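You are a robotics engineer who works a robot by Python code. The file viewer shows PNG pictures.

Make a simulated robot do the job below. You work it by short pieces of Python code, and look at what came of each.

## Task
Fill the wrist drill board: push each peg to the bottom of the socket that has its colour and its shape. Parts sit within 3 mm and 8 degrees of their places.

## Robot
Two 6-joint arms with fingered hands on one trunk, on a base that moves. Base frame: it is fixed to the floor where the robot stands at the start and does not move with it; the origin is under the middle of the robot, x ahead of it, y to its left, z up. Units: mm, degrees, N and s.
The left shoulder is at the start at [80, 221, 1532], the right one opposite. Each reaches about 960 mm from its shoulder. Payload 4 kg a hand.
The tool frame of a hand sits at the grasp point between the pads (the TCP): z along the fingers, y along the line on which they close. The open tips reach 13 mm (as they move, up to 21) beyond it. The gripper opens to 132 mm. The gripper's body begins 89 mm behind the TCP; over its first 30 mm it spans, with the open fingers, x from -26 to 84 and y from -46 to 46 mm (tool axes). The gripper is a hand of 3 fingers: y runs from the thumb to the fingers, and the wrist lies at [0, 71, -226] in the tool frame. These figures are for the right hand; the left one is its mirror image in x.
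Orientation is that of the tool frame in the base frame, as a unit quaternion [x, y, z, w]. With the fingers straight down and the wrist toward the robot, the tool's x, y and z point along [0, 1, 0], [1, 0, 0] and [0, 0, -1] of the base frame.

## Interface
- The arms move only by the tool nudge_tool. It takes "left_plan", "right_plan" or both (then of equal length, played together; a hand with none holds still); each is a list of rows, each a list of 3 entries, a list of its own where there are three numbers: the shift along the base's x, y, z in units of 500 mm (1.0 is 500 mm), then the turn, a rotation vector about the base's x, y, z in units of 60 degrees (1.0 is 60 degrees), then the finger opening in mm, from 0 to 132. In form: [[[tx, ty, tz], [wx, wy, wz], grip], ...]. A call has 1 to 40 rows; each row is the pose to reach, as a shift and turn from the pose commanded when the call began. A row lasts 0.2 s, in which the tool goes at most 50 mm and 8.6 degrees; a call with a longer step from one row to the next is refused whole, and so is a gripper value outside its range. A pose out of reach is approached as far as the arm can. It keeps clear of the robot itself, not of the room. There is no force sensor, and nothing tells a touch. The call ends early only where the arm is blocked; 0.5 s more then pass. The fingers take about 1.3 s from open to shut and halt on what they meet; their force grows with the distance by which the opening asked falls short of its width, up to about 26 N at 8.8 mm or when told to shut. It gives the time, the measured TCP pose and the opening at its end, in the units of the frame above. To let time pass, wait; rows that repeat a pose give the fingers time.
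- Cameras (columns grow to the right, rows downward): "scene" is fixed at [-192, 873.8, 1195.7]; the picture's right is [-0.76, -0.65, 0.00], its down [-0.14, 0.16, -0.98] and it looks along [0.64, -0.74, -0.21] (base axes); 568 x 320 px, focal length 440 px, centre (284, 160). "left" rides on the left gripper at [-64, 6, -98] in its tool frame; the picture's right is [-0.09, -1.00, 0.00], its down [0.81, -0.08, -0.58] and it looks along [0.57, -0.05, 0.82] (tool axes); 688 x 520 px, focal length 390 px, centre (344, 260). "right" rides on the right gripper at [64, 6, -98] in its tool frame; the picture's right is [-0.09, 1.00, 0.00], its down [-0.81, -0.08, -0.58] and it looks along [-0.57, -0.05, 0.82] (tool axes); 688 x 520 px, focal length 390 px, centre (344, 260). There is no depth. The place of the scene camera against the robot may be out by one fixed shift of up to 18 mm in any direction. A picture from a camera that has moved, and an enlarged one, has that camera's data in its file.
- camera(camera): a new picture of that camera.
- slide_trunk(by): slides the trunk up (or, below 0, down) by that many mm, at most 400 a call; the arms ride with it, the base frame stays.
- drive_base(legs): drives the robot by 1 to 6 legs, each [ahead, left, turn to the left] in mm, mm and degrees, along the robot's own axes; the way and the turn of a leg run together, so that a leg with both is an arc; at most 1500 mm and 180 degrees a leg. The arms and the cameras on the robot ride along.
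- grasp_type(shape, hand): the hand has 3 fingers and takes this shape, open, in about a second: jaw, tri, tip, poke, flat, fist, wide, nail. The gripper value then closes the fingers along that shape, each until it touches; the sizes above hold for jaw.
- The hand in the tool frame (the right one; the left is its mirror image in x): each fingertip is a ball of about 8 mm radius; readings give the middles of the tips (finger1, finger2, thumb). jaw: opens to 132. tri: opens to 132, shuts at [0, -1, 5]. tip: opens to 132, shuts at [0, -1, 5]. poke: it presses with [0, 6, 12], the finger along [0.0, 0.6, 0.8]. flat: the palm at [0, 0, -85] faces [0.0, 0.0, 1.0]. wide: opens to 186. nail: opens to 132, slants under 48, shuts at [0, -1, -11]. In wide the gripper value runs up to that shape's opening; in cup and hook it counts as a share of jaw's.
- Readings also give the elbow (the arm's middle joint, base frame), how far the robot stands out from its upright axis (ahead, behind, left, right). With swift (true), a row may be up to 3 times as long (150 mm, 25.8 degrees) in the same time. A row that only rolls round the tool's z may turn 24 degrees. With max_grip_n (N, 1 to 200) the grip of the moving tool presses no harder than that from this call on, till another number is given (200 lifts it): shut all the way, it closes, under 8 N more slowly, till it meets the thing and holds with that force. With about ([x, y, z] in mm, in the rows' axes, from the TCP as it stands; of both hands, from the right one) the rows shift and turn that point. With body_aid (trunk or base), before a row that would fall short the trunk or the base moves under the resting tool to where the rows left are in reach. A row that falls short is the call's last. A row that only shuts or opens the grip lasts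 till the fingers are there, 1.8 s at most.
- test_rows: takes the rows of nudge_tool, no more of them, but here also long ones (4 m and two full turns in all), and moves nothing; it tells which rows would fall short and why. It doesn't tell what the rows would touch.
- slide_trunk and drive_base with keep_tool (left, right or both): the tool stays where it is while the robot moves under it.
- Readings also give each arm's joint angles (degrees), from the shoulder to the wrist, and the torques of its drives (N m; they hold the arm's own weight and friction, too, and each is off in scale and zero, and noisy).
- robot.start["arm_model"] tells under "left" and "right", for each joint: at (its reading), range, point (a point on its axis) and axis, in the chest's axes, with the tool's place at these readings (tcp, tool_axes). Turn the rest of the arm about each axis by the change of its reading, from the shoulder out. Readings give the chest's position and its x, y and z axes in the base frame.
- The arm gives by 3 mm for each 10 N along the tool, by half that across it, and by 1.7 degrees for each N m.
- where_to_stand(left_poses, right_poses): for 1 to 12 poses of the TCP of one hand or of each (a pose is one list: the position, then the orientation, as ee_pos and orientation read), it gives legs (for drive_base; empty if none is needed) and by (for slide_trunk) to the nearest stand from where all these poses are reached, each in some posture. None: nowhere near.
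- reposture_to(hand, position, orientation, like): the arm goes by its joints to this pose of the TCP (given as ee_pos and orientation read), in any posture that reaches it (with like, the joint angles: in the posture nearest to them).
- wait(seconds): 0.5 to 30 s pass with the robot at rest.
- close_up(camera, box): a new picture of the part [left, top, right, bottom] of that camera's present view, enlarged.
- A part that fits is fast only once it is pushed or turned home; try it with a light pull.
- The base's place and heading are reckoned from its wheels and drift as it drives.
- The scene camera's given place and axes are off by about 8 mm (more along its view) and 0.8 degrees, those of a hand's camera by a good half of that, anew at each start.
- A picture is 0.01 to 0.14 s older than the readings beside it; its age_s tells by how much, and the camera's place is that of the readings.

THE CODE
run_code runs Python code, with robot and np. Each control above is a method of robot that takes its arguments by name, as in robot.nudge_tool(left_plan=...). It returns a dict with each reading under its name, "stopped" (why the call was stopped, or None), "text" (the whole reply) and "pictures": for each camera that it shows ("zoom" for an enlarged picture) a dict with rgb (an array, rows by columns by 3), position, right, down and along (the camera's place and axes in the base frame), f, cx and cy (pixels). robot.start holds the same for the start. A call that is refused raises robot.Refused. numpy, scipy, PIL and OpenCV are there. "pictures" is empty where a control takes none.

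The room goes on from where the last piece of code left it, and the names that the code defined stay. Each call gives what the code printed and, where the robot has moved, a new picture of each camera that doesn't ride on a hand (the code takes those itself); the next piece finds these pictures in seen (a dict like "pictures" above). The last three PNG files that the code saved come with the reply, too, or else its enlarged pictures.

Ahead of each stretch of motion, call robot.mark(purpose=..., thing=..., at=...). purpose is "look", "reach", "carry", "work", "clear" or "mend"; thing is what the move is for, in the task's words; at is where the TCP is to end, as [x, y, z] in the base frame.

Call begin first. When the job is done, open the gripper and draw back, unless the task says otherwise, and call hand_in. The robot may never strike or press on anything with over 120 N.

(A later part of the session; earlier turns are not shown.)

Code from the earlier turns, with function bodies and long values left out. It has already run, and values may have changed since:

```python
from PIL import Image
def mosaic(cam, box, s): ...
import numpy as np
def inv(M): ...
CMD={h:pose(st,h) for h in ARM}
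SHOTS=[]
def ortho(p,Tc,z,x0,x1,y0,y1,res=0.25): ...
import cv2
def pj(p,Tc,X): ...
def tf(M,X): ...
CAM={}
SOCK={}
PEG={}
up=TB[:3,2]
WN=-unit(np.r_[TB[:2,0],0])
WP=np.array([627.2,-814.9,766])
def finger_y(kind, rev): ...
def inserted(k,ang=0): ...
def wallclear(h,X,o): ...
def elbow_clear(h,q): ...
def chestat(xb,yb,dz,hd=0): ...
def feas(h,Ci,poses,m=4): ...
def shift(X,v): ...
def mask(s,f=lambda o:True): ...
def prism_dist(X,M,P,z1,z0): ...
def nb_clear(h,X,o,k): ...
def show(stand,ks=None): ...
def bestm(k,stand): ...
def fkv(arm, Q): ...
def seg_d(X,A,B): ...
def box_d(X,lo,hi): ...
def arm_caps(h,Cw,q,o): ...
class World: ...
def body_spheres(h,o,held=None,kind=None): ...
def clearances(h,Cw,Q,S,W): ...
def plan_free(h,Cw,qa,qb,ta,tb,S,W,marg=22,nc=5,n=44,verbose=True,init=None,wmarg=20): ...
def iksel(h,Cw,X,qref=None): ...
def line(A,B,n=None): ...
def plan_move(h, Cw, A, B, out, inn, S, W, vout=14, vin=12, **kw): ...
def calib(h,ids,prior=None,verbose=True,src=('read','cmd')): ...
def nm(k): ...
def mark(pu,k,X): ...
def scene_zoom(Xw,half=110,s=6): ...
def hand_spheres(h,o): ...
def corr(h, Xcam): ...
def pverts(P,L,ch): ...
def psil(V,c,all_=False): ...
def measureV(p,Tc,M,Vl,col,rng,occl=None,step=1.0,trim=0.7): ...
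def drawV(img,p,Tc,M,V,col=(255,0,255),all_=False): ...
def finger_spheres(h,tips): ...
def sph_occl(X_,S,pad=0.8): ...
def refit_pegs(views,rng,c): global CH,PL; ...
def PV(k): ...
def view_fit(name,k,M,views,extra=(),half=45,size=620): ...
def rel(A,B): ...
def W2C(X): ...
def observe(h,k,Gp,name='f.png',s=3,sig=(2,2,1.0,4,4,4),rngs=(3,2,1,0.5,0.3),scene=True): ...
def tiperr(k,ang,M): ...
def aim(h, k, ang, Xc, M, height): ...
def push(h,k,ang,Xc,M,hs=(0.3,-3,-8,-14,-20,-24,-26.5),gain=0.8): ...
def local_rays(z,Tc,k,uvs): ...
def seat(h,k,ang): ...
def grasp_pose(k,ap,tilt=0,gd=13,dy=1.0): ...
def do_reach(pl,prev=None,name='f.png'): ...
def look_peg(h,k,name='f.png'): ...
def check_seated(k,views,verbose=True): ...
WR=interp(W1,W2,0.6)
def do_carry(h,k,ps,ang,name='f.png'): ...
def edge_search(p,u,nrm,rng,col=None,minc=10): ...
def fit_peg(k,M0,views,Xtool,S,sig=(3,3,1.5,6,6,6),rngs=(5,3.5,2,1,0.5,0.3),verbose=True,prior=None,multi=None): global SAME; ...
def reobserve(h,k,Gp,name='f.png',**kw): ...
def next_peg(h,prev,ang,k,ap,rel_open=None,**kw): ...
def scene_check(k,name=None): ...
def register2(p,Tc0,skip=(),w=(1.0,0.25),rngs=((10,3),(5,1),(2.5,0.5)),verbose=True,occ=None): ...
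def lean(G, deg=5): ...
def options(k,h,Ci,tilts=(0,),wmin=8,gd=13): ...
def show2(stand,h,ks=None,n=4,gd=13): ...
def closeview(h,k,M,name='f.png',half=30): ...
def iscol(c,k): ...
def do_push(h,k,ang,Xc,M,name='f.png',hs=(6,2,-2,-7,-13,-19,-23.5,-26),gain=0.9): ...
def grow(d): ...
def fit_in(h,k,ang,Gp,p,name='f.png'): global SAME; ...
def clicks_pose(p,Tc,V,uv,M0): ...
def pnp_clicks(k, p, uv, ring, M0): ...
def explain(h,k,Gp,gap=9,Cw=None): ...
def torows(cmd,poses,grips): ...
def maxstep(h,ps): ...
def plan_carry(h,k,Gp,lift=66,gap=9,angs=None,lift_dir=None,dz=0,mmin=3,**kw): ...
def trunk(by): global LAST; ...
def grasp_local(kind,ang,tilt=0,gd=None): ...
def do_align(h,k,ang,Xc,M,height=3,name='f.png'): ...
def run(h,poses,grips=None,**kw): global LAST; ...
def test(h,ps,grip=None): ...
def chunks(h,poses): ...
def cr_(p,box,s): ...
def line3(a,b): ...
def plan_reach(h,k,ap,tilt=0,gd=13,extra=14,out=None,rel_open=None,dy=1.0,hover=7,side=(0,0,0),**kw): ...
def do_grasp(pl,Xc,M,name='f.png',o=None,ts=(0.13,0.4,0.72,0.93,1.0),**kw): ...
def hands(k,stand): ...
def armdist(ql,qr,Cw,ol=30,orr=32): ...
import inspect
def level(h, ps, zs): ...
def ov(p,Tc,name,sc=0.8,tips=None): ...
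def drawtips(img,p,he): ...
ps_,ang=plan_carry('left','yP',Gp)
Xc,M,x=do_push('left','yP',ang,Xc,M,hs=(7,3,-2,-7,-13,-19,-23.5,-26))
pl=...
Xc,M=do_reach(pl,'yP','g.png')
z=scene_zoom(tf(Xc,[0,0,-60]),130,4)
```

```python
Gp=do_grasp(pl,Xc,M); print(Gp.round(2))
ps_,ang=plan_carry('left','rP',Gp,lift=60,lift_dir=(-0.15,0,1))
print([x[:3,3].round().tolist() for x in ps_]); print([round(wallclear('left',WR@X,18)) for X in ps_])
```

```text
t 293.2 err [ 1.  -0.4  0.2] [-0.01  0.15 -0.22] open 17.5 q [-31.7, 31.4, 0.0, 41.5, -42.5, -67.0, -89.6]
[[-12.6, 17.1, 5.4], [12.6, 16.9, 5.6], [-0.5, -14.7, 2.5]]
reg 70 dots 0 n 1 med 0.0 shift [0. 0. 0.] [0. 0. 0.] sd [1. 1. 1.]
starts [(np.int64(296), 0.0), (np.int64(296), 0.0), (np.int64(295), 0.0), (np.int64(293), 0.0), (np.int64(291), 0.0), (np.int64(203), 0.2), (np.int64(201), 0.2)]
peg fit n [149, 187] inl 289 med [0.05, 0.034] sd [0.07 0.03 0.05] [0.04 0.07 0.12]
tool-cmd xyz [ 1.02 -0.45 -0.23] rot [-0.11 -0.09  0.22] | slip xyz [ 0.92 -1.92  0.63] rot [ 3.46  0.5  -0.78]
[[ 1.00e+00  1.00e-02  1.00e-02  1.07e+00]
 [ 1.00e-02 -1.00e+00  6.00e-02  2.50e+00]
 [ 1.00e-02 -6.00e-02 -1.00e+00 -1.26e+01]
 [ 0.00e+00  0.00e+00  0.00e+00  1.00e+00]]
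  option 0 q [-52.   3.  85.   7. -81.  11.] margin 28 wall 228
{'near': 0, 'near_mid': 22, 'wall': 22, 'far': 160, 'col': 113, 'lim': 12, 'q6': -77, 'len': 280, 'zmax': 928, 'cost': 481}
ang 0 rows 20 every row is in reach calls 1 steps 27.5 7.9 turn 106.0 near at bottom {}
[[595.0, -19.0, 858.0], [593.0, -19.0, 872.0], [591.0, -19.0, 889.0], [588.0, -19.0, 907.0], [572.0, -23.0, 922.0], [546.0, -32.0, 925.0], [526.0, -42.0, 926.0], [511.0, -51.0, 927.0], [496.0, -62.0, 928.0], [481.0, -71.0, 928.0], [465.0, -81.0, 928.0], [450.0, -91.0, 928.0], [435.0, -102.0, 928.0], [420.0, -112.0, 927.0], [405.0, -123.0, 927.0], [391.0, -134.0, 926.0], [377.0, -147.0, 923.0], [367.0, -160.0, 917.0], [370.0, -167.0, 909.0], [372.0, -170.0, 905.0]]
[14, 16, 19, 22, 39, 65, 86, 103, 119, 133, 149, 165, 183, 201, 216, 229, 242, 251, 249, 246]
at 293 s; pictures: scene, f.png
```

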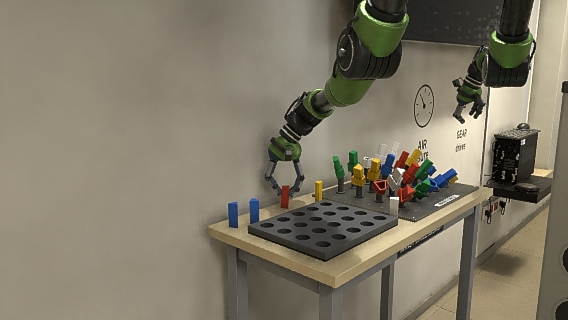

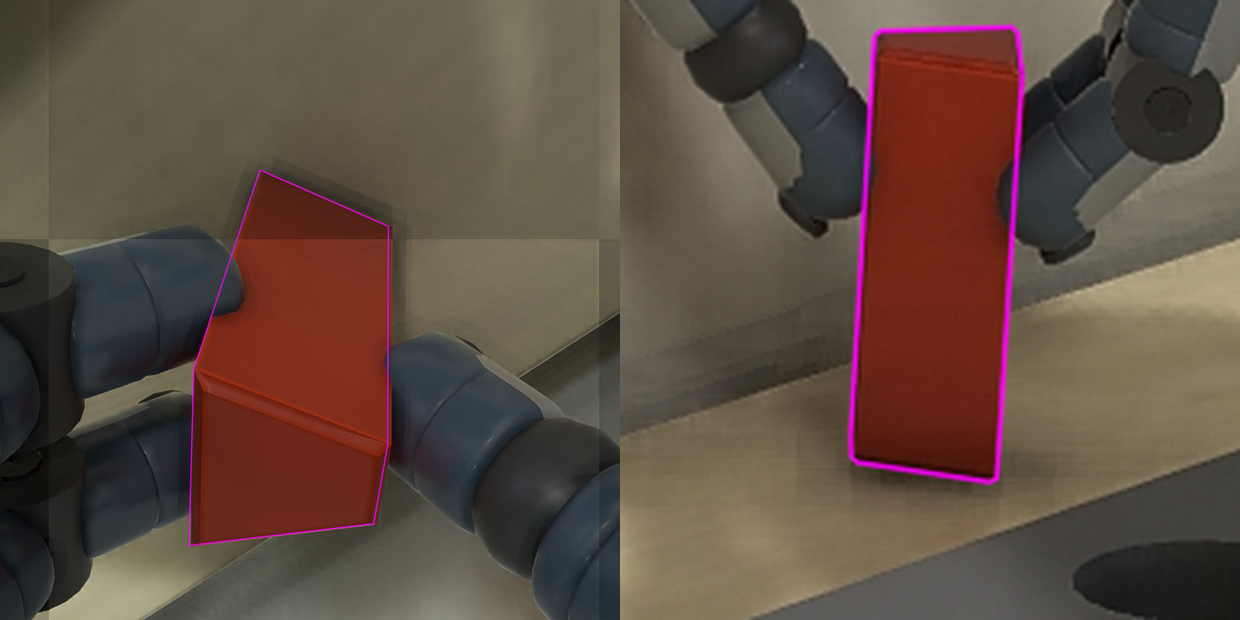

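```python
Xc,M,x=do_carry('left','rP',ps_,ang)
```

```text
t 297.7 err [-0.6 -0.6 -0.8] [-0.11 -0.02 -0.06] open 17.5 q [-52.4, -1.4, 0.0, 93.8, 6.9, -85.9, 11.6]
[[-11.4, 16.2, 5.0], [12.6, 16.9, 5.6], [-0.5, -14.7, 2.5]]
reg 71 dots 10 n 427 med 0.33 shift [-0.18  0.27 -1.21] [-0.13 -0.14  0.07] sd [0.05 0.05 0.04]
starts [(np.int64(291), 0.0), (np.int64(291), 0.0), (np.int64(291), 0.0), (np.int64(291), 0.0), (np.int64(291), 0.0), (np.int64(291), 0.0), (np.int64(291), 0.0)]
peg fit n [178, 153] inl 287 med [0.041, 0.091] sd [0.05 0.02 0.05] [0.04 0.06 0.13]
tool-cmd xyz [-0.94 -0.19 -0.7 ] rot [-0.14  0.03  0.13] | slip xyz [-0.74  0.38  0.84] rot [ 0.3  -0.41  0.5 ]
tip in socket frame [-1.35  0.71 10.53] rot [ 0.16 -0.45  0.37]
at 298 s; pictures: scene, f.png
```

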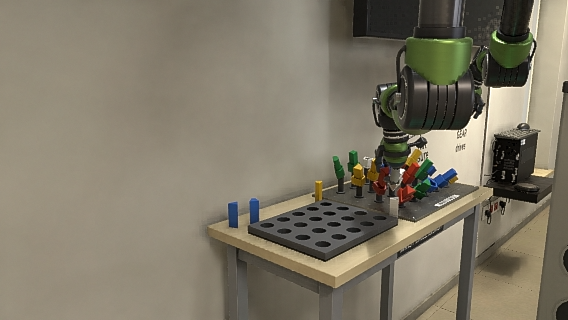

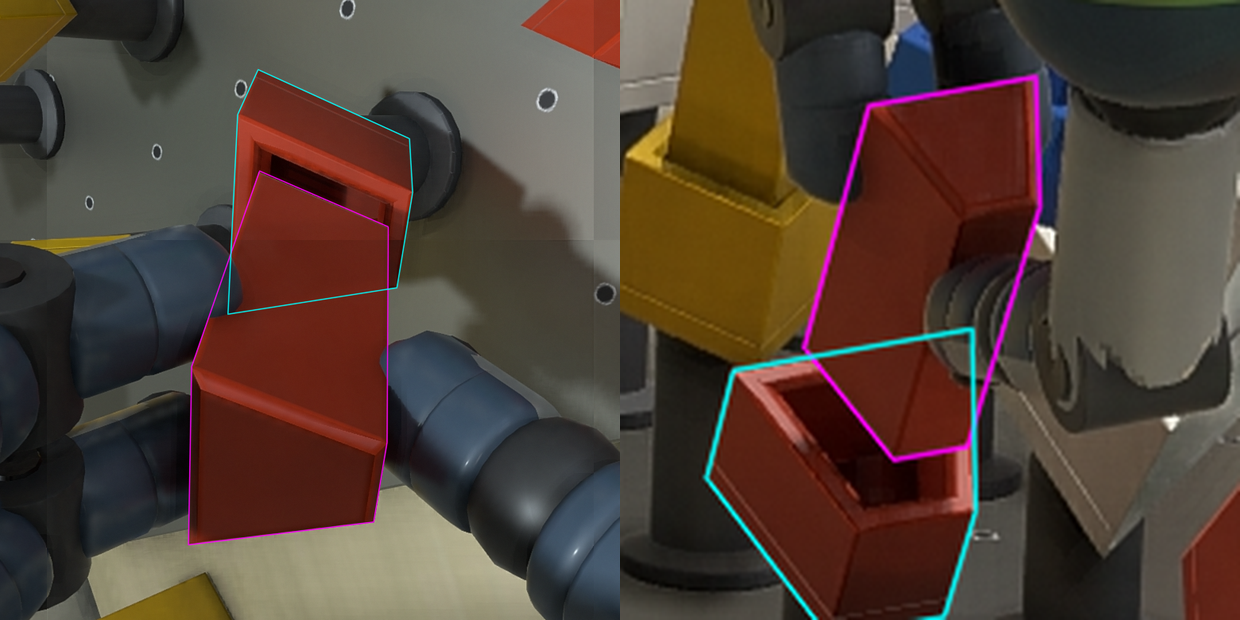

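```python
Xc,M,x=do_push('left','rP',ang,Xc,M,hs=(8,3,-2,-7,-13,-19,-23.5,-26))
```

```text
t 299.6 err [0.3 0.9 1. ] [-0.01  0.01  0.1 ] open 17.5 q [-51.9, 2.7, 0.0, 84.8, 7.1, -81.1, 10.5]
[[-11.4, 16.2, 5.0], [12.0, 15.7, 4.6], [-0.5, -14.7, 2.5]]
reg 72 dots 10 n 397 med 0.49 shift [ 1.01 -0.8  -2.01] [-0.33 -0.03 -0.01] sd [0.04 0.04 0.03]
if it did not slip: tip in socket frame [  0.49   0.45 -24.16] rot [ 0.14 -0.38  0.26]
inliers/depth [(124, -24.2), (121, -24.3), (111, -24.2), (111, -23.7), (106, -24.2), (70, -23.2)]
tool-cmd xyz [-0.6  -0.34 -2.55] rot [-0.01  0.38 -0.07]
tip in socket frame [ -0.31   0.19 -24.18] rot [-0.6   0.63  0.04]
at 300 s; pictures: scene, f.png
```

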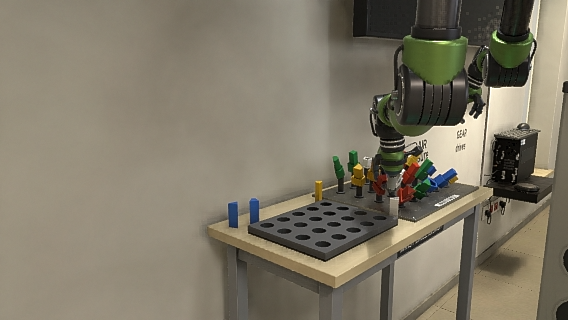

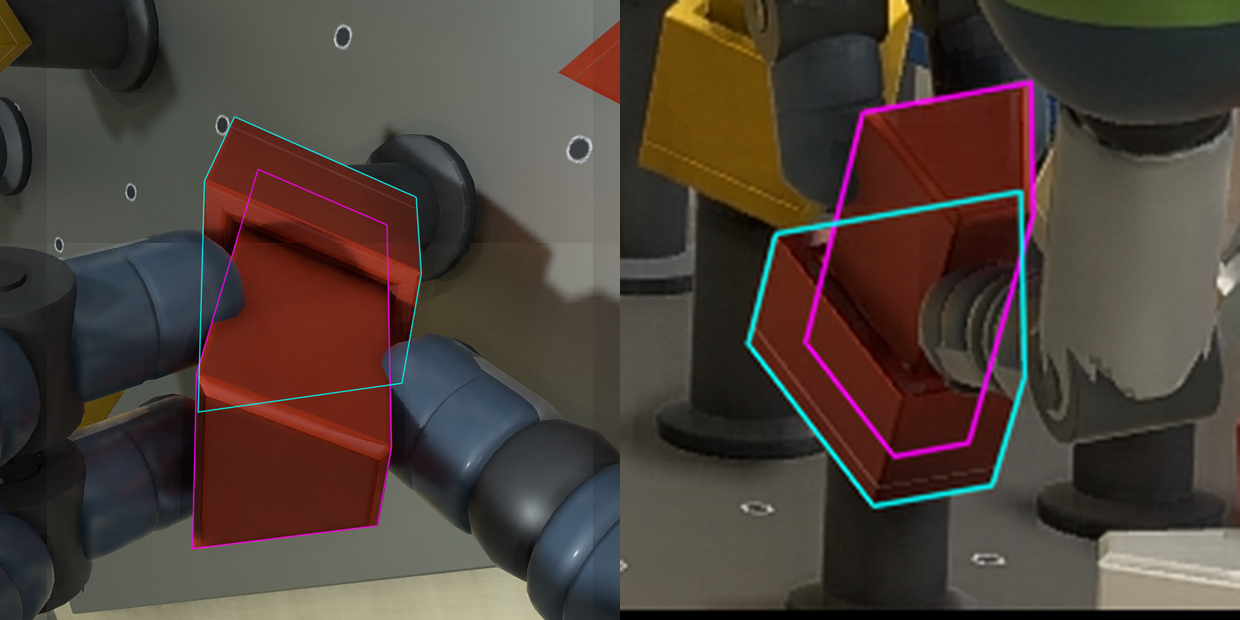

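```python
seat('left','rP',ang)
# which stored pictures see the base's front corners / the right leg
for P_ in ([200,-220,300],[200,220,300],[257,-585,300]):
    out=[]
    for i,p in enumerate(SHOTS):
        if i not in CAM: continue
        Tc=CAM[i]
        if (np.array(P_)-Tc[:3,3])@Tc[:3,2]<50: continue
        u=pj(p,Tc,P_)[0]; H,W_=p['rgb'].shape[:2]
        if 0<u[0]<W_ and 0<u[1]<H and Tc[0,3]<400: out.append((i,Tc[:3,3].round().tolist(),(u/[W_,H]).round(2).tolist()))
    print(P_,out)
def thumbs(ids,name,w=600):
    ims=[cv2.resize(SHOTS[i]['rgb'],(w,int(w*520/688)),interpolation=cv2.INTER_AREA) for i in ids]
    for im,i in zip(ims,ids): cv2.putText(im,str(i),(10,30),0,1,(255,255,0),2)
    while len(ims)%3: ims.append(ims[0]*0)
    Image.fromarray(np.vstack([np.hstack(ims[i:i+3]) for i in range(0,len(ims),3)])).save(name)
thumbs([0,1,2,3,4,5,61,63,64],'t.png')
```

```text
[200, -220, 300] [(0, [302.0, -551.0, 1143.0], [0.45, 0.06]), (4, [288.0, 192.0, 1164.0], [0.26, 0.67]), (5, [345.0, 140.0, 986.0], [0.84, 0.13]), (6, [346.0, 140.0, 951.0], [0.86, 0.12]), (52, [265.0, 282.0, 986.0], [0.48, 0.52]), (53, [261.0, 279.0, 952.0], [0.46, 0.53]), (58, [386.0, -389.0, 1036.0], [0.57, 0.53]), (59, [386.0, -402.0, 1025.0], [0.62, 0.49]), (61, [323.0, -119.0, 989.0], [0.59, 0.15]), (62, [325.0, -120.0, 941.0], [0.59, 0.16]), (63, [258.0, -261.0, 999.0], [0.51, 0.72]), (64, [278.0, -272.0, 974.0], [0.5, 0.76])]
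[200, 220, 300] [(0, [302.0, -551.0, 1143.0], [0.7, 0.02]), (4, [288.0, 192.0, 1164.0], [0.09, 0.3]), (5, [345.0, 140.0, 986.0], [0.44, 0.2]), (6, [346.0, 140.0, 951.0], [0.44, 0.2]), (31, [290.0, -86.0, 987.0], [0.49, 0.37]), (32, [292.0, -88.0, 950.0], [0.48, 0.38]), (36, [238.0, -133.0, 986.0], [0.66, 0.34]), (37, [235.0, -132.0, 952.0], [0.66, 0.35]), (42, [304.0, -551.0, 974.0], [0.92, 0.39]), (43, [320.0, -541.0, 947.0], [0.94, 0.41]), (52, [265.0, 282.0, 986.0], [0.44, 0.07]), (53, [261.0, 279.0, 952.0], [0.44, 0.07]), (58, [386.0, -389.0, 1036.0], [0.35, 0.73]), (59, [386.0, -402.0, 1025.0], [0.4, 0.68]), (61, [323.0, -119.0, 989.0], [0.2, 0.16]), (62, [325.0, -120.0, 941.0], [0.17, 0.17]), (63, [258.0, -261.0, 999.0], [0.15, 0.9]), (64, [278.0, -272.0, 974.0], [0.13, 0.94])]
[257, -585, 300] [(0, [302.0, -551.0, 1143.0], [0.19, 0.17]), (1, [216.0, -339.0, 1083.0], [0.08, 0.29]), (2, [278.0, -243.0, 1078.0], [0.02, 0.44]), (4, [288.0, 192.0, 1164.0], [0.39, 0.85]), (16, [259.0, -52.0, 916.0], [0.14, 0.39]), (17, [277.0, -69.0, 894.0], [0.12, 0.4]), (52, [265.0, 282.0, 986.0], [0.53, 0.72]), (53, [261.0, 279.0, 952.0], [0.51, 0.74]), (58, [386.0, -389.0, 1036.0], [0.8, 0.25]), (59, [386.0, -402.0, 1025.0], [0.88, 0.19]), (61, [323.0, -119.0, 989.0], [0.94, 0.06]), (62, [325.0, -120.0, 941.0], [0.96, 0.08]), (63, [258.0, -261.0, 999.0], [0.77, 0.52]), (64, [278.0, -272.0, 974.0], [0.78, 0.56])]
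at 300 s; pictures: t.png
```

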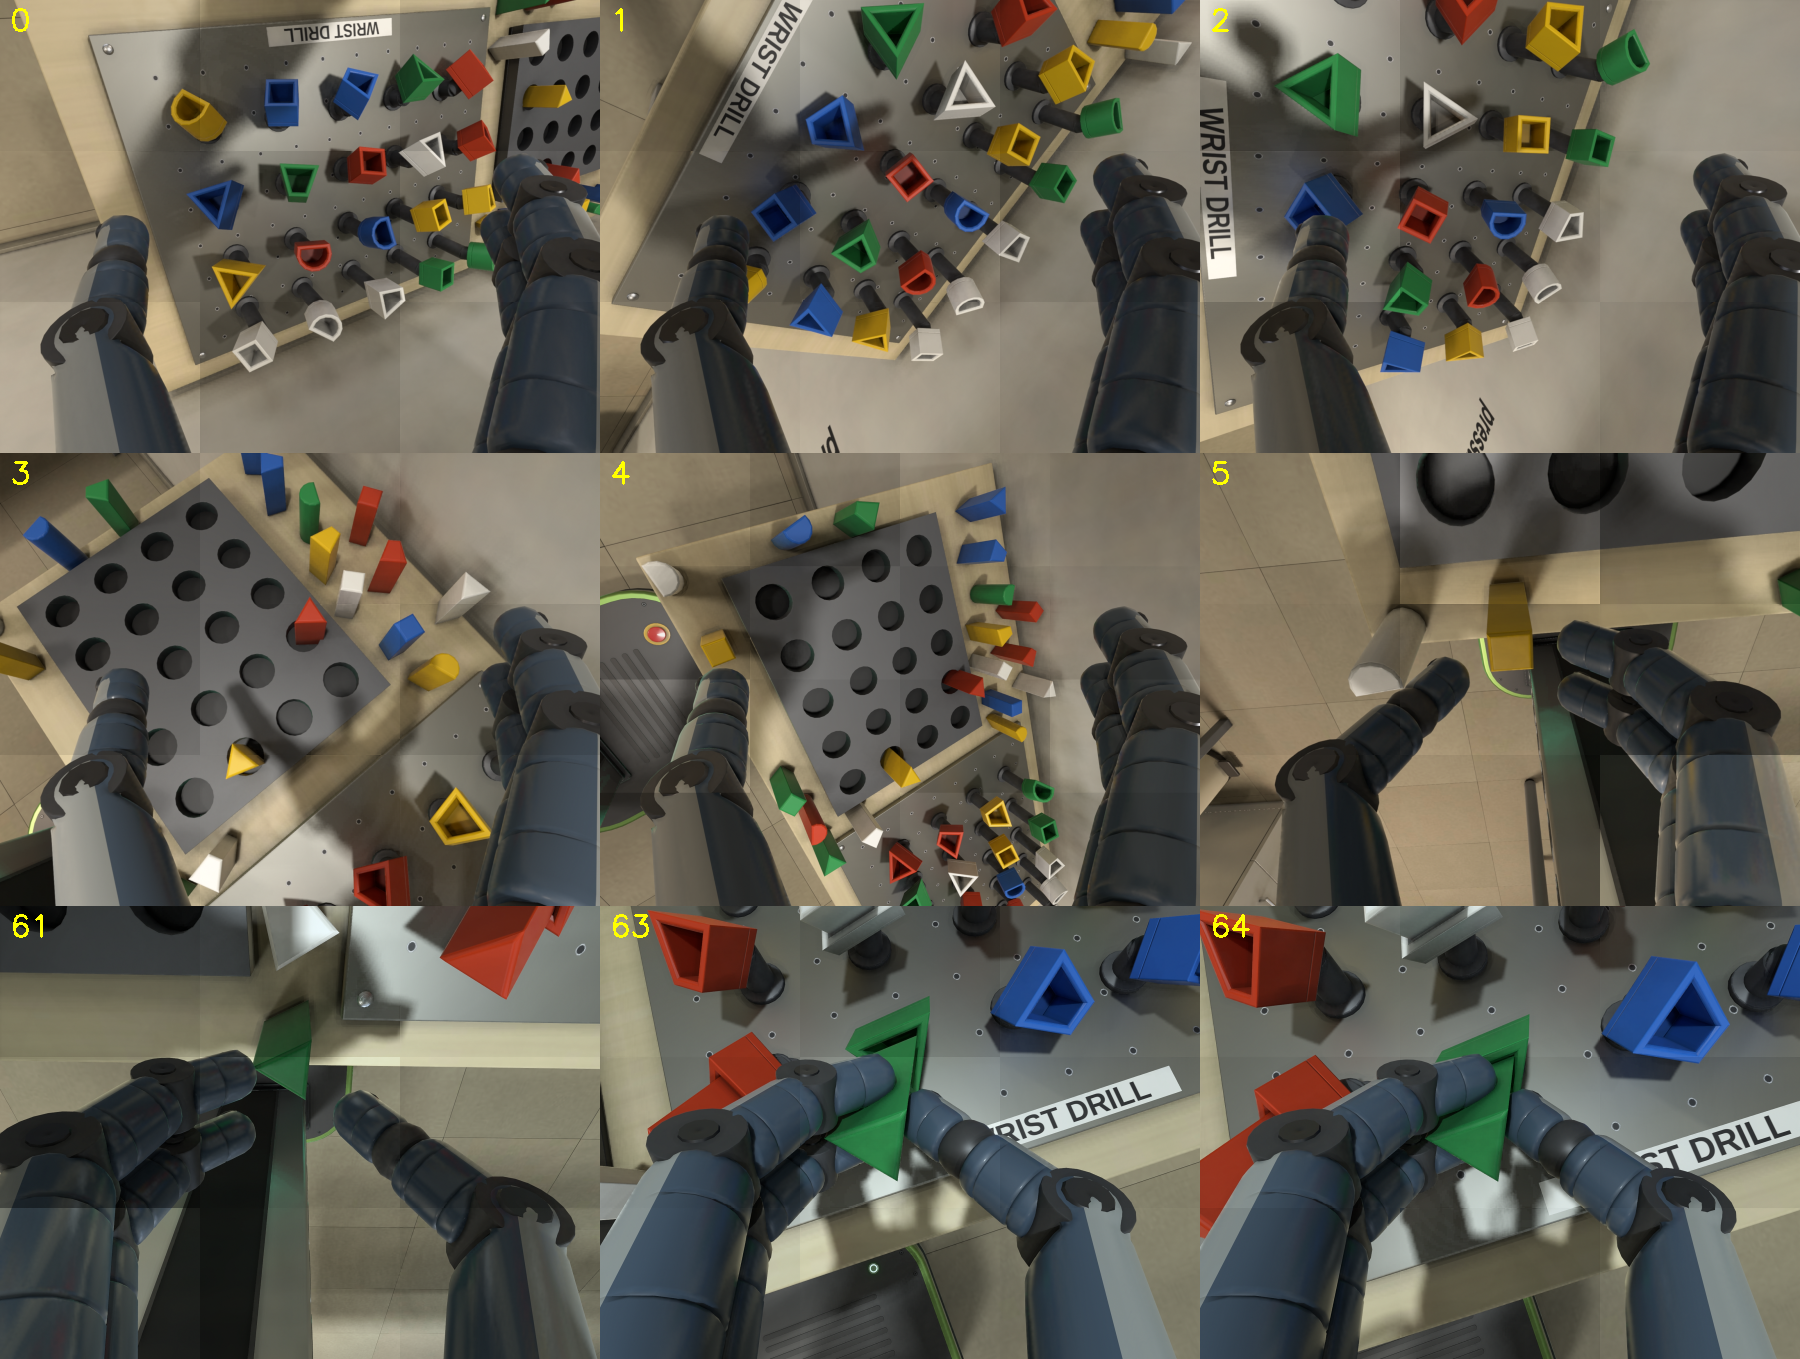

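```python
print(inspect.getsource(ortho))
def orth(i,z,x0=-400,x1=400,y0=-700,y1=400,res=1.5):
    p=SHOTS[i]; Tc=CAM[i]; xs=np.arange(x1,x0,-res); ys=np.arange(y1,y0,-res); Y,X=np.meshgrid(ys,xs)
    Pw=np.stack([X,Y,0*X+z],-1).reshape(-1,3); uv=pj(p,Tc,Pw)-0.5; bad=((Pw-Tc[:3,3])@Tc[:3,2])<20; uv[bad]=-10
    return cv2.remap(p['rgb'],uv[:,0].reshape(X.shape).astype(np.float32),uv[:,1].reshape(X.shape).astype(np.float32),cv2.INTER_LINEAR)
def bp(i,u,v,z,sc=1):
    p=SHOTS[i]; Tc=CAM[i]; d=Tc[:3,:3]@np.array([(u*sc-p['cx'])/p['f'],(v*sc-p['cy'])/p['f'],1]); return (Tc[:3,3]+d*(z-Tc[2,3])/d[2]).round()
s4=SHOTS[4]['rgb'].shape[1]/600; s63=SHOTS[63]['rgb'].shape[1]/600
for z in(200,250,300,350):
    print(z,'left side',bp(4,5,143,z,s4),bp(4,35,140,z,s4),bp(4,60,150,z,s4),'right side',bp(4,5,372,z,s4),bp(4,35,362,z,s4),'| 63',bp(63,360,450,z,s63),bp(63,332,368,z,s63),bp(63,316,340,z,s63))
thumbs([31,36,37,52,53,16,42,58,10],'t.png')
```

```text
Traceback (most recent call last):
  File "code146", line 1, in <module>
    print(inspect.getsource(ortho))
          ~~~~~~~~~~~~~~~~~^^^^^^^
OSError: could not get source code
at 300 s; pictures: none, as the robot has not moved
```

```python
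def orth(i,z,x0=-400,x1=400,y0=-700,y1=400,res=1.5):
    p=SHOTS[i]; Tc=CAM[i]; xs=np.arange(x1,x0,-res); ys=np.arange(y1,y0,-res); Y,X=np.meshgrid(ys,xs)
    Pw=np.stack([X,Y,0*X+z],-1).reshape(-1,3); uv=pj(p,Tc,Pw)-0.5; bad=((Pw-Tc[:3,3])@Tc[:3,2])<20; uv[bad]=-10
    return cv2.remap(p['rgb'],uv[:,0].reshape(X.shape).astype(np.float32),uv[:,1].reshape(X.shape).astype(np.float32),cv2.INTER_LINEAR)
def bp(i,u,v,z,sc=1):
    p=SHOTS[i]; Tc=CAM[i]; d=Tc[:3,:3]@np.array([(u*sc-p['cx'])/p['f'],(v*sc-p['cy'])/p['f'],1]); return (Tc[:3,3]+d*(z-Tc[2,3])/d[2]).round()
s4=SHOTS[4]['rgb'].shape[1]/600; s63=SHOTS[63]['rgb'].shape[1]/600
for z in(200,250,300,350):
    print(z,'left side',bp(4,5,143,z,s4),bp(4,35,140,z,s4),bp(4,60,150,z,s4),'right side',bp(4,5,372,z,s4),bp(4,35,362,z,s4),'| 63',bp(63,360,450,z,s63),bp(63,332,368,z,s63),bp(63,316,340,z,s63))
thumbs([31,36,37,52,53,16,42,58,10],'t.png')
```

```text
200 left side [100. 240. 200.] [151. 227. 200.] [183. 191. 200.] right side [-178. -234.  200.] [-120. -248.  200.] | 63 [ -81. -241.  200.] [  91. -244.  200.] [ 158. -232.  200.]
250 left side [109. 237. 250.] [159. 225. 250.] [189. 191. 250.] right side [-154. -212.  250.] [ -99. -226.  250.] | 63 [ -60. -242.  250.] [ 101. -245.  250.] [ 164. -233.  250.]
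300 left side [119. 235. 300.] [166. 223. 300.] [194. 191. 300.] right side [-130. -190.  300.] [ -77. -203.  300.] | 63 [ -39. -243.  300.] [ 112. -246.  300.] [ 171. -235.  300.]
350 left side [129. 232. 350.] [173. 221. 350.] [200. 191. 350.] right side [-106. -168.  350.] [ -56. -180.  350.] | 63 [ -18. -245.  350.] [ 122. -247.  350.] [ 177. -237.  350.]
at 300 s; pictures: t.png
```

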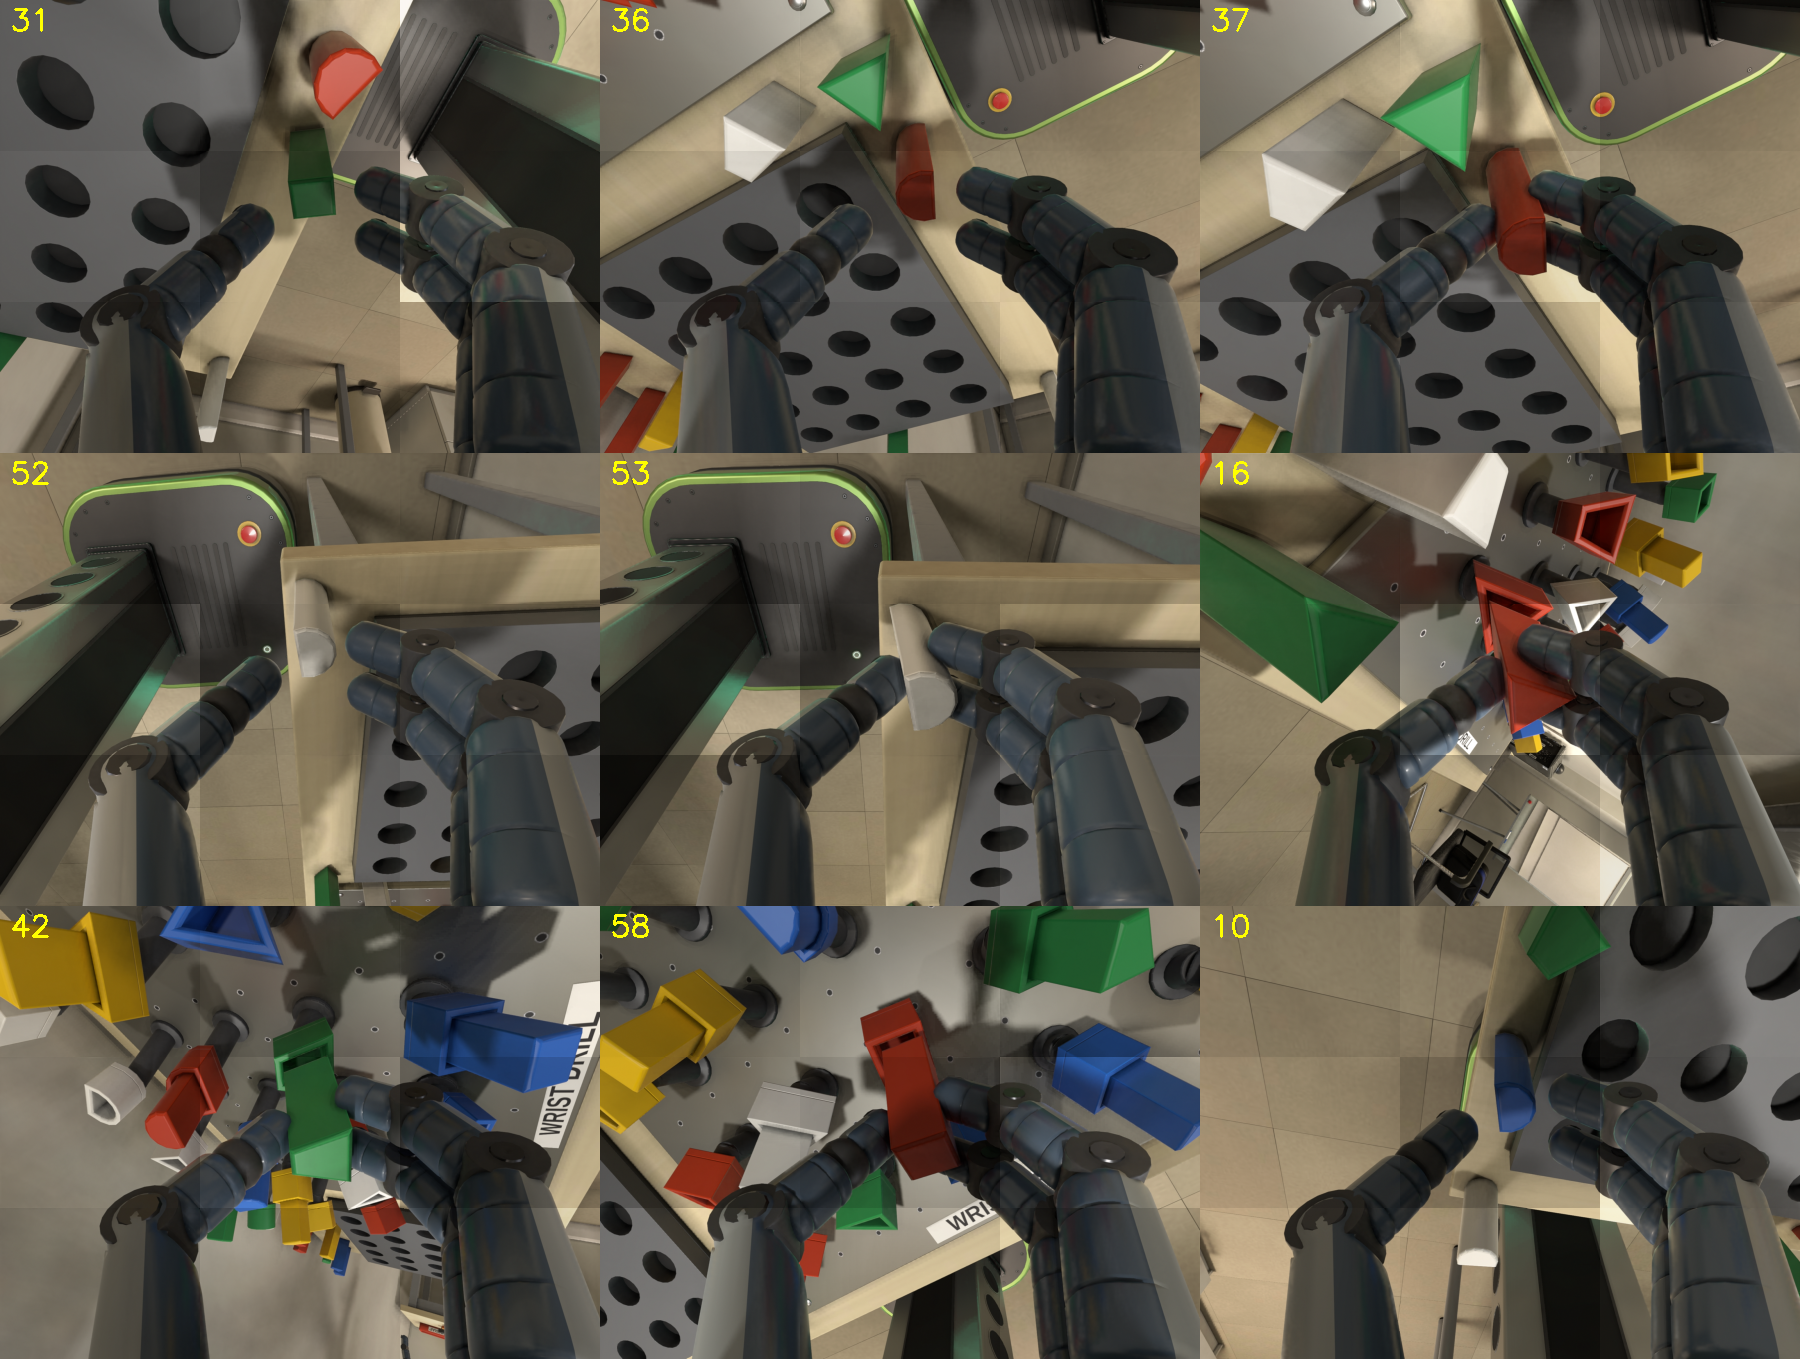

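```python
def grid(im,x0=-400,x1=400,y0=-700,y1=400,res=1.5):
    im=im.copy()
    for x in range(-400,401,100): r_=int((x1-x)/res); cv2.line(im,(0,r_),(im.shape[1],r_),(255,255,0),1); cv2.putText(im,str(x),(2,r_-2),0,0.45,(255,255,0),1)
    for y in range(-700,401,100): c_=int((y1-y)/res); cv2.line(im,(c_,0),(c_,im.shape[0]),(0,255,255),1); cv2.putText(im,str(y),(c_+2,12),0,0.45,(0,255,255),1)
    return im
Image.fromarray(np.vstack([np.hstack([grid(orth(52,205)),grid(orth(36,205))]),np.hstack([grid(orth(52,0)),grid(orth(63,205))])])).save('t.png')
print(robot.start['text'][:1500])
```

```text
clock: 0.0
left_ee_pos: [443.1, 593.1, 943.5]
left_orientation: [0.707, 0.707, -0.001, -0.001]
left_opening: 131.6
left_shape: jaw
left_fingertips: [[-12.6, 74.0, 4.5], [11.5, 73.8, 4.9], [0.4, -75.0, 3.9]]
left_joint angles: [40.9, 31.9, 0.0, 53.7, -27.6, -115.2, -46.1]
left_joint torques: [-0.22, 19.37, -0.64, 7.38, -0.23, -0.27, 0.11]
left_elbow: [255.2, 374.1, 1232.5]
right_ee_pos: [441.0, -592.7, 944.4]
right_orientation: [0.707, 0.708, -0.001, -0.001]
right_opening: 132.0
right_shape: jaw
right_fingertips: [[11.4, 73.7, 5.0], [-12.0, 74.5, 5.5], [0.4, -75.5, 3.7]]
right_joint angles: [40.8, 31.9, 0.0, 53.8, -27.6, -115.3, -46.1]
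right_joint torques: [0.97, 18.91, 0.44, 5.78, -0.1, -0.23, -0.13]
right_elbow: [252.4, -371.3, 1230.5]
trunk travel left (down, up): [-784.0, 56.0]
robot x, y, heading: [5.6, -3.3, -0.2]
stands out: [580.0, 290.0, 649.0, 649.0]
chest position: [3.9, -0.7, 1532.8]
chest axes: [[1.0, 0.0, -0.0026], [0.0, 1.0, 0.0], [0.0026, 0.0, 1.0]]
at 300 s; pictures: t.png
```

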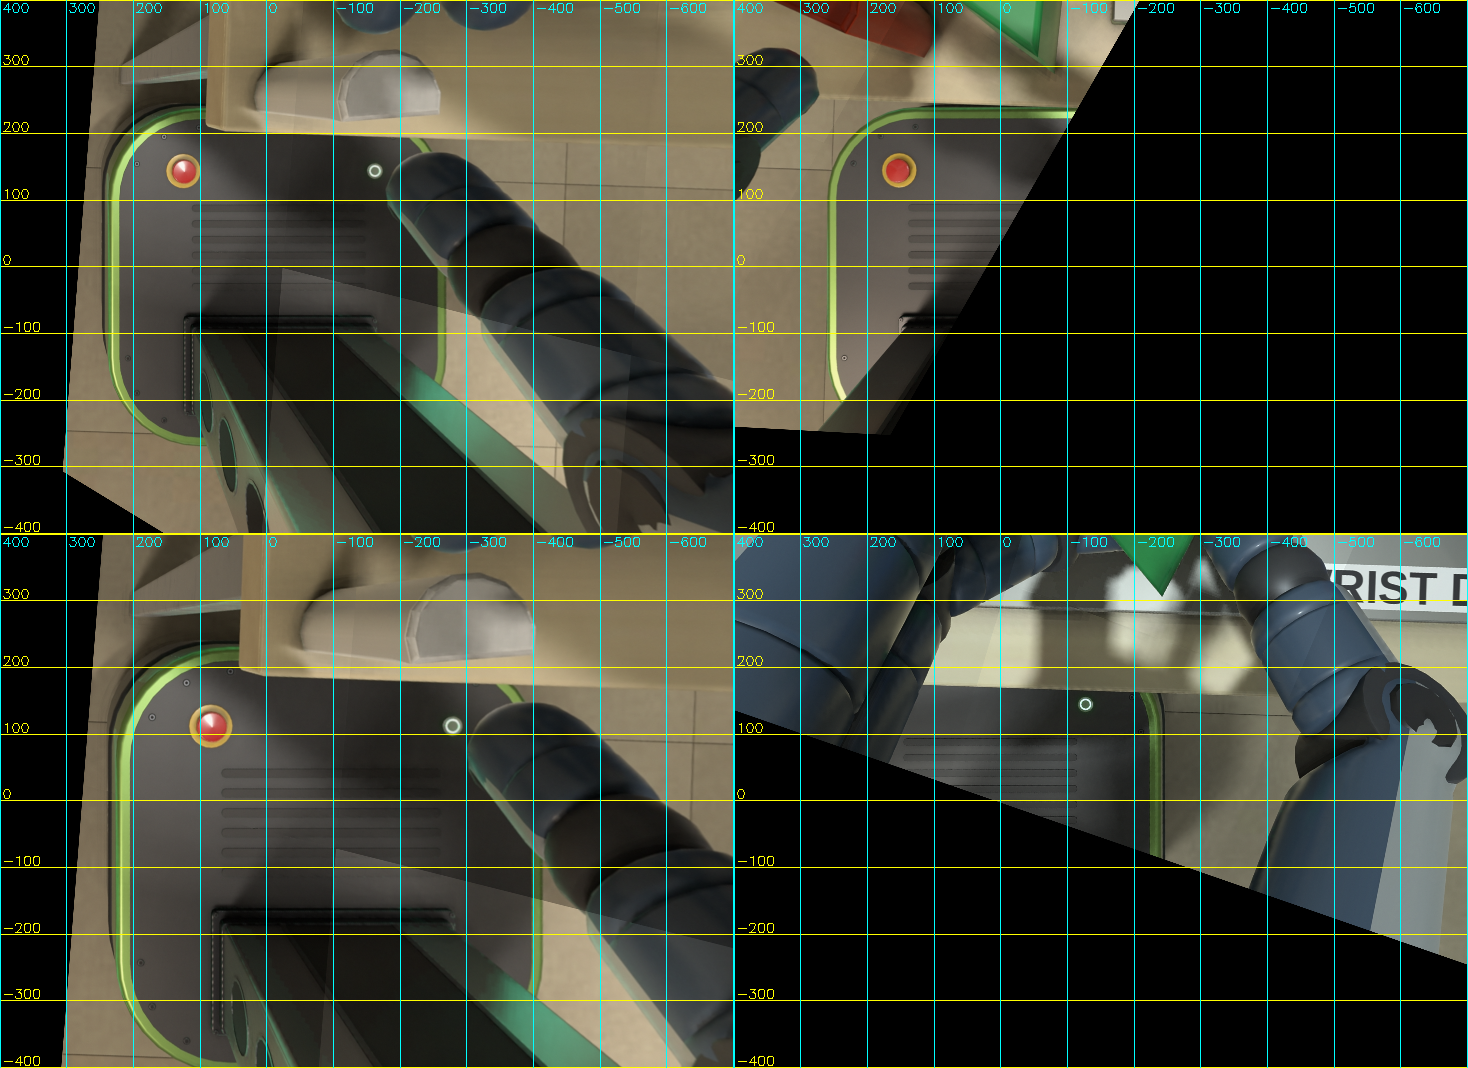

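```python
sp=mosaic('scene',[0,0,568,320],3); Ts=CAM['s']
def sray(u,v): return Ts[:3,:3]@np.array([(u-sp['cx'])/sp['f'],(v-sp['cy'])/sp['f'],1])
for u,v in((1372,940),(1380,940),(1412,940),(1385,700),(1425,700),(990,940),(1025,940)):
    d=sray(u,v); n=np.array([1,-0.034,0]); t=((np.array([275,200,0])-Ts[:3,3])@n)/(d@n); print((u,v),(Ts[:3,3]+t*d).round())
Image.fromarray(sp['rgb'][480:960,900:1704]).resize((1608,960)).save('t.png')
for st in((0,-335,-20),(-10,-335,-20),(-10,-320,-20),(-20,-335,-20),(-10,-350,-20),(-10,-335,0),(-10,-335,-40)):
    Ci=inv(chestat(*st)); print(st,[(k,o['ap'],o['ai'],round(o['m'])) for h_,k in(('left','bP'),('left','bT'),('left','yD'),('right','wP')) for o in options(k,h_,Ci,(0,))])
```

```text
(1372, 940) [ 253. -459.  411.]
(1380, 940) [ 252. -482.  401.]
(1412, 940) [ 248. -580.  358.]
(1385, 700) [ 253. -441.  687.]
(1425, 700) [ 249. -555.  655.]
(990, 940) [275. 212. 705.]
(1025, 940) [274. 173. 688.]
(0, -335, -20) [('bP', 180, 0, 31), ('bT', 120, 0, 10), ('bT', 180, 240, 20), ('yD', 180, 0, 16), ('wP', 180, 0, 26)]
(-10, -335, -20) [('bP', 180, 0, 33), ('bT', 120, 0, 9), ('bT', 180, 240, 21), ('yD', 180, 0, 16), ('wP', 180, 0, 26)]
(-10, -320, -20) [('bP', 180, 0, 32), ('bT', 120, 0, 11), ('bT', 180, 240, 22), ('wP', 180, 0, 25)]
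(-20, -335, -20) [('bP', 180, 0, 36), ('bT', 120, 0, 9), ('bT', 180, 240, 22), ('yD', 180, 0, 16), ('wP', 180, 0, 27)]
(-10, -350, -20) [('bP', 180, 0, 34), ('bT', 120, 0, 7), ('bT', 180, 240, 19), ('yD', 180, 0, 14), ('wP', 180, 0, 27)]
(-10, -335, 0) [('bP', 180, 0, 33), ('bT', 120, 0, 13), ('bT', 180, 240, 23), ('wP', 180, 0, 29)]
(-10, -335, -40) [('bP', 180, 0, 33), ('bT', 120, 0, 6), ('bT', 180, 240, 19), ('yD', 180, 0, 15), ('wP', 180, 0, 24)]
at 300 s; pictures: t.png
```

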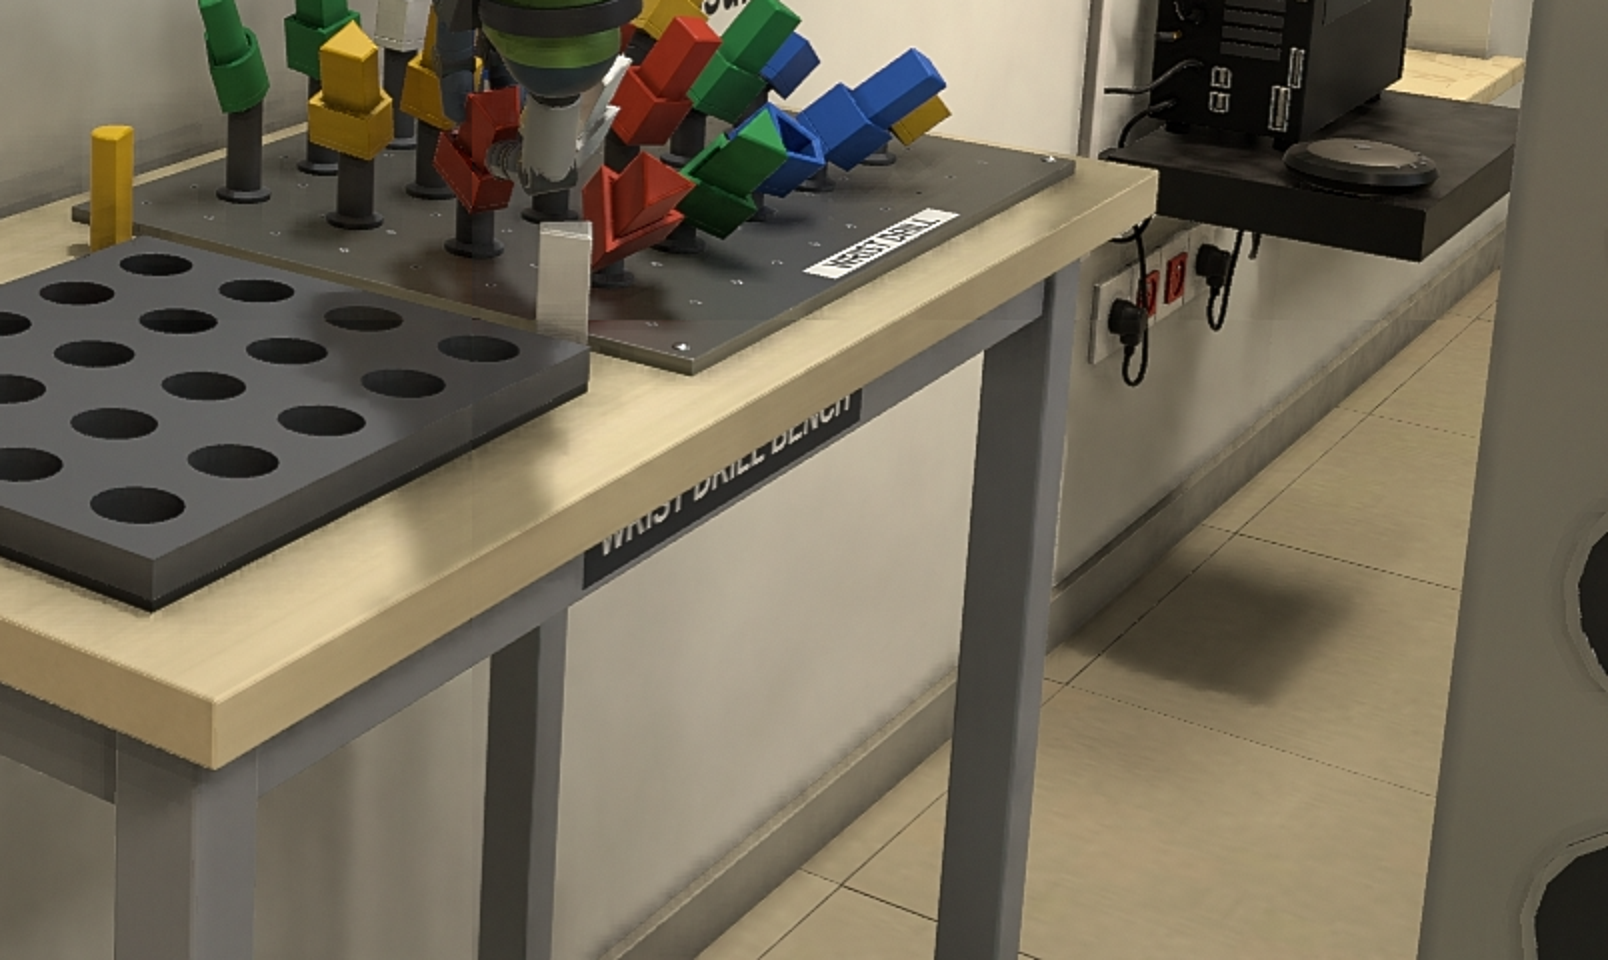

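```python
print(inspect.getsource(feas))
for st in((-15,-320,-20),(-15,-335,-20),(-15,-350,-20)):
    Cs=chestat(*st); print(st)
    for k,ap,ai in(('bT',120,0),('yD',180,0)):
        G,_,w=grasp_local(k[1],ap,0,12)
        for dg in(2,7):
            Y=inserted(k,ai)@inv(lean(G,dg)); print('  ',k,dg,[(np.degrees(q).round().tolist(),round(elbow_clear('left',q))) for q in (iksel('left',Cs,Y),iksel('left',Cs,shift(Y,SOCK[k][:3,2]*43)))])
        print('   pick',np.degrees(iksel('left',Cs,PEG[k]@G)).round(),np.degrees(iksel('left',Cs,shift(PEG[k]@G,up*60))).round())
pl=next_peg('left','rP',ang,'bP',180,rel_open=31,extra=10,dy=0,gd=12,hover=9)
print([x[:3,3].round().tolist() for x in pl['ps']],np.round(pl['gr'])); print(nb_clear('left',WR@CMD['left'],31,'rP'))
print([round(wallclear('left',WR@X,g)) for X,g in zip(pl['ps'],pl['gr'])])
```

```text
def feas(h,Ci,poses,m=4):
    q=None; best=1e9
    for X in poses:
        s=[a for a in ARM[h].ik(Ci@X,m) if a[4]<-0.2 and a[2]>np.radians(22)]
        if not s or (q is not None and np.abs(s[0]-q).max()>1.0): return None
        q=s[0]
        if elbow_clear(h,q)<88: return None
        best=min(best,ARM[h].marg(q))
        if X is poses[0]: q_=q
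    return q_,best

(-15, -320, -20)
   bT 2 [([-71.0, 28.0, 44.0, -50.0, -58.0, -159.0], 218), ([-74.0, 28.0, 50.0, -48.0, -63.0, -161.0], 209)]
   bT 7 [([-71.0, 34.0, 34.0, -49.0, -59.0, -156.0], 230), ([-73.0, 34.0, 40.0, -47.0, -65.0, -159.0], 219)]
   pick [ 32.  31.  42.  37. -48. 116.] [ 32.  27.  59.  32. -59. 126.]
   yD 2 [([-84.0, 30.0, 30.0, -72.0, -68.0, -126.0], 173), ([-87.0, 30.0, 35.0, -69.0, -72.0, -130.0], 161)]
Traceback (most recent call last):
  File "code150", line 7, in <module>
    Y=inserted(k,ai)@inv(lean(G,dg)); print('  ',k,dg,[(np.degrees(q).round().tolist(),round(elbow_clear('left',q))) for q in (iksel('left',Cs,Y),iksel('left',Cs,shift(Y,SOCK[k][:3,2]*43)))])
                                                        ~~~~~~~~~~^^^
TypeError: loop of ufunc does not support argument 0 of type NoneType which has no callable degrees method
at 300 s; pictures: none, as the robot has not moved
```

```python
def qq_(Cs,k,ap,ai,dg):
    G,_,w=grasp_local(k[1],ap,0,12); Y=inserted(k,ai)@inv(lean(G,dg)); return [iksel('left',Cs,Y),iksel('left',Cs,shift(Y,SOCK[k][:3,2]*43))]
for st in((-15,-335,-20,0),(-15,-345,-20,0),(-15,-355,-20,0),(-15,-365,-20,0),(-15,-335,-40,0),(-15,-345,-40,0),(-25,-335,-20,-3),(-25,-335,-20,3)):
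    Cs=chestat(*st); out=[]
    for k,ap,ai in(('bT',120,0),('yD',180,0)):
        for dg in(2,5,7):
            Q=qq_(Cs,k,ap,ai,dg)
            out.append((k,dg,None) if any(q is None for q in Q) else (k,dg,round(min(np.degrees(q[2]) for q in Q)),round(min(np.degrees(q[5]) for q in Q))))
    print(st,out)
pl=next_peg('left','rP',ang,'bP',180,rel_open=31,extra=10,dy=0,gd=12,hover=9)
print([x[:3,3].round().tolist() for x in pl['ps']],np.round(pl['gr'])); print(nb_clear('left',WR@CMD['left'],31,'rP'))
print([round(wallclear('left',WR@X,g)) for X,g in zip(pl['ps'],pl['gr'])])
```

```text
(-15, -335, -20, 0) [('bT', 2, 50, -163), ('bT', 5, 45, -163), ('bT', 7, 41, -162), ('yD', 2, 39, -133), ('yD', 5, 34, -133), ('yD', 7, 31, -133)]
(-15, -345, -20, 0) [('bT', 2, 53, -165), ('bT', 5, 49, -164), ('bT', 7, 46, -163), ('yD', 2, 43, -135), ('yD', 5, 40, -135), ('yD', 7, 37, -135)]
(-15, -355, -20, 0) [('bT', 2, 56, -166), ('bT', 5, 52, -165), ('bT', 7, 49, -165), ('yD', 2, 47, -136), ('yD', 5, 44, -136), ('yD', 7, 41, -136)]
(-15, -365, -20, 0) [('bT', 2, 59, -167), ('bT', 5, 55, -166), ('bT', 7, 53, -166), ('yD', 2, 50, -137), ('yD', 5, 47, -137), ('yD', 7, 45, -137)]
(-15, -335, -40, 0) [('bT', 2, 56, -167), ('bT', 5, 52, -166), ('bT', 7, 49, -165), ('yD', 2, 47, -138), ('yD', 5, 44, -138), ('yD', 7, 42, -138)]
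(-15, -345, -40, 0) [('bT', 2, 59, -168), ('bT', 5, 55, -167), ('bT', 7, 52, -167), ('yD', 2, 51, -139), ('yD', 5, 48, -139), ('yD', 7, 46, -139)]
(-25, -335, -20, -3) [('bT', 2, 52, -164), ('bT', 5, 47, -163), ('bT', 7, 44, -163), ('yD', 2, 41, -134), ('yD', 5, 37, -134), ('yD', 7, 34, -133)]
(-25, -335, -20, 3) [('bT', 2, 46, -164), ('bT', 5, 40, -163), ('bT', 7, 35, -162), ('yD', 2, 35, -133), ('yD', 5, 30, -133), ('yD', 7, 25, -132)]
{'near': 5, 'near_mid': 32, 'wall': 24, 'far': 180, 'col': 108, 'lim': 29, 'q6': -58, 'len': 372, 'zmax': 913, 'cost': 1302}
rows 28 every row is in reach calls 2 steps 17.1 7.9 turn 87.0 open 31 nb {} wall 23.9 q [ -7.  11.  72.  26. -50. 138.]
[[389.0, -188.0, 878.0], [386.0, -184.0, 884.0], [380.0, -177.0, 893.0], [374.0, -167.0, 906.0], [378.0, -152.0, 910.0], [384.0, -138.0, 912.0], [390.0, -125.0, 912.0], [397.0, -113.0, 913.0], [404.0, -100.0, 913.0], [411.0, -88.0, 913.0], [419.0, -75.0, 913.0], [426.0, -62.0, 913.0], [434.0, -50.0, 913.0], [441.0, -37.0, 913.0], [449.0, -24.0, 912.0], [456.0, -12.0, 912.0], [464.0, 1.0, 912.0], [472.0, 13.0, 911.0], [480.0, 26.0, 911.0], [487.0, 39.0, 911.0], [493.0, 52.0, 911.0], [500.0, 66.0, 911.0], [509.0, 78.0, 909.0], [521.0, 91.0, 908.0], [538.0, 102.0, 905.0], [557.0, 114.0, 903.0], [573.0, 122.0, 898.0], [575.0, 124.0, 889.0], [575.0, 124.0, 883.0]] [31 31 31 31 31 31 31 31 31 31 31 31 31 31 31 31 31 31 31 31 31 31 31 31
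 31 31 31 31 31]
{}
[225, 228, 234, 240, 236, 230, 225, 220, 215, 207, 200, 193, 186, 180, 174, 168, 157, 142, 129, 117, 108, 99, 89, 76, 59, 41, 27, 24, 24]
at 300 s; pictures: scene
```

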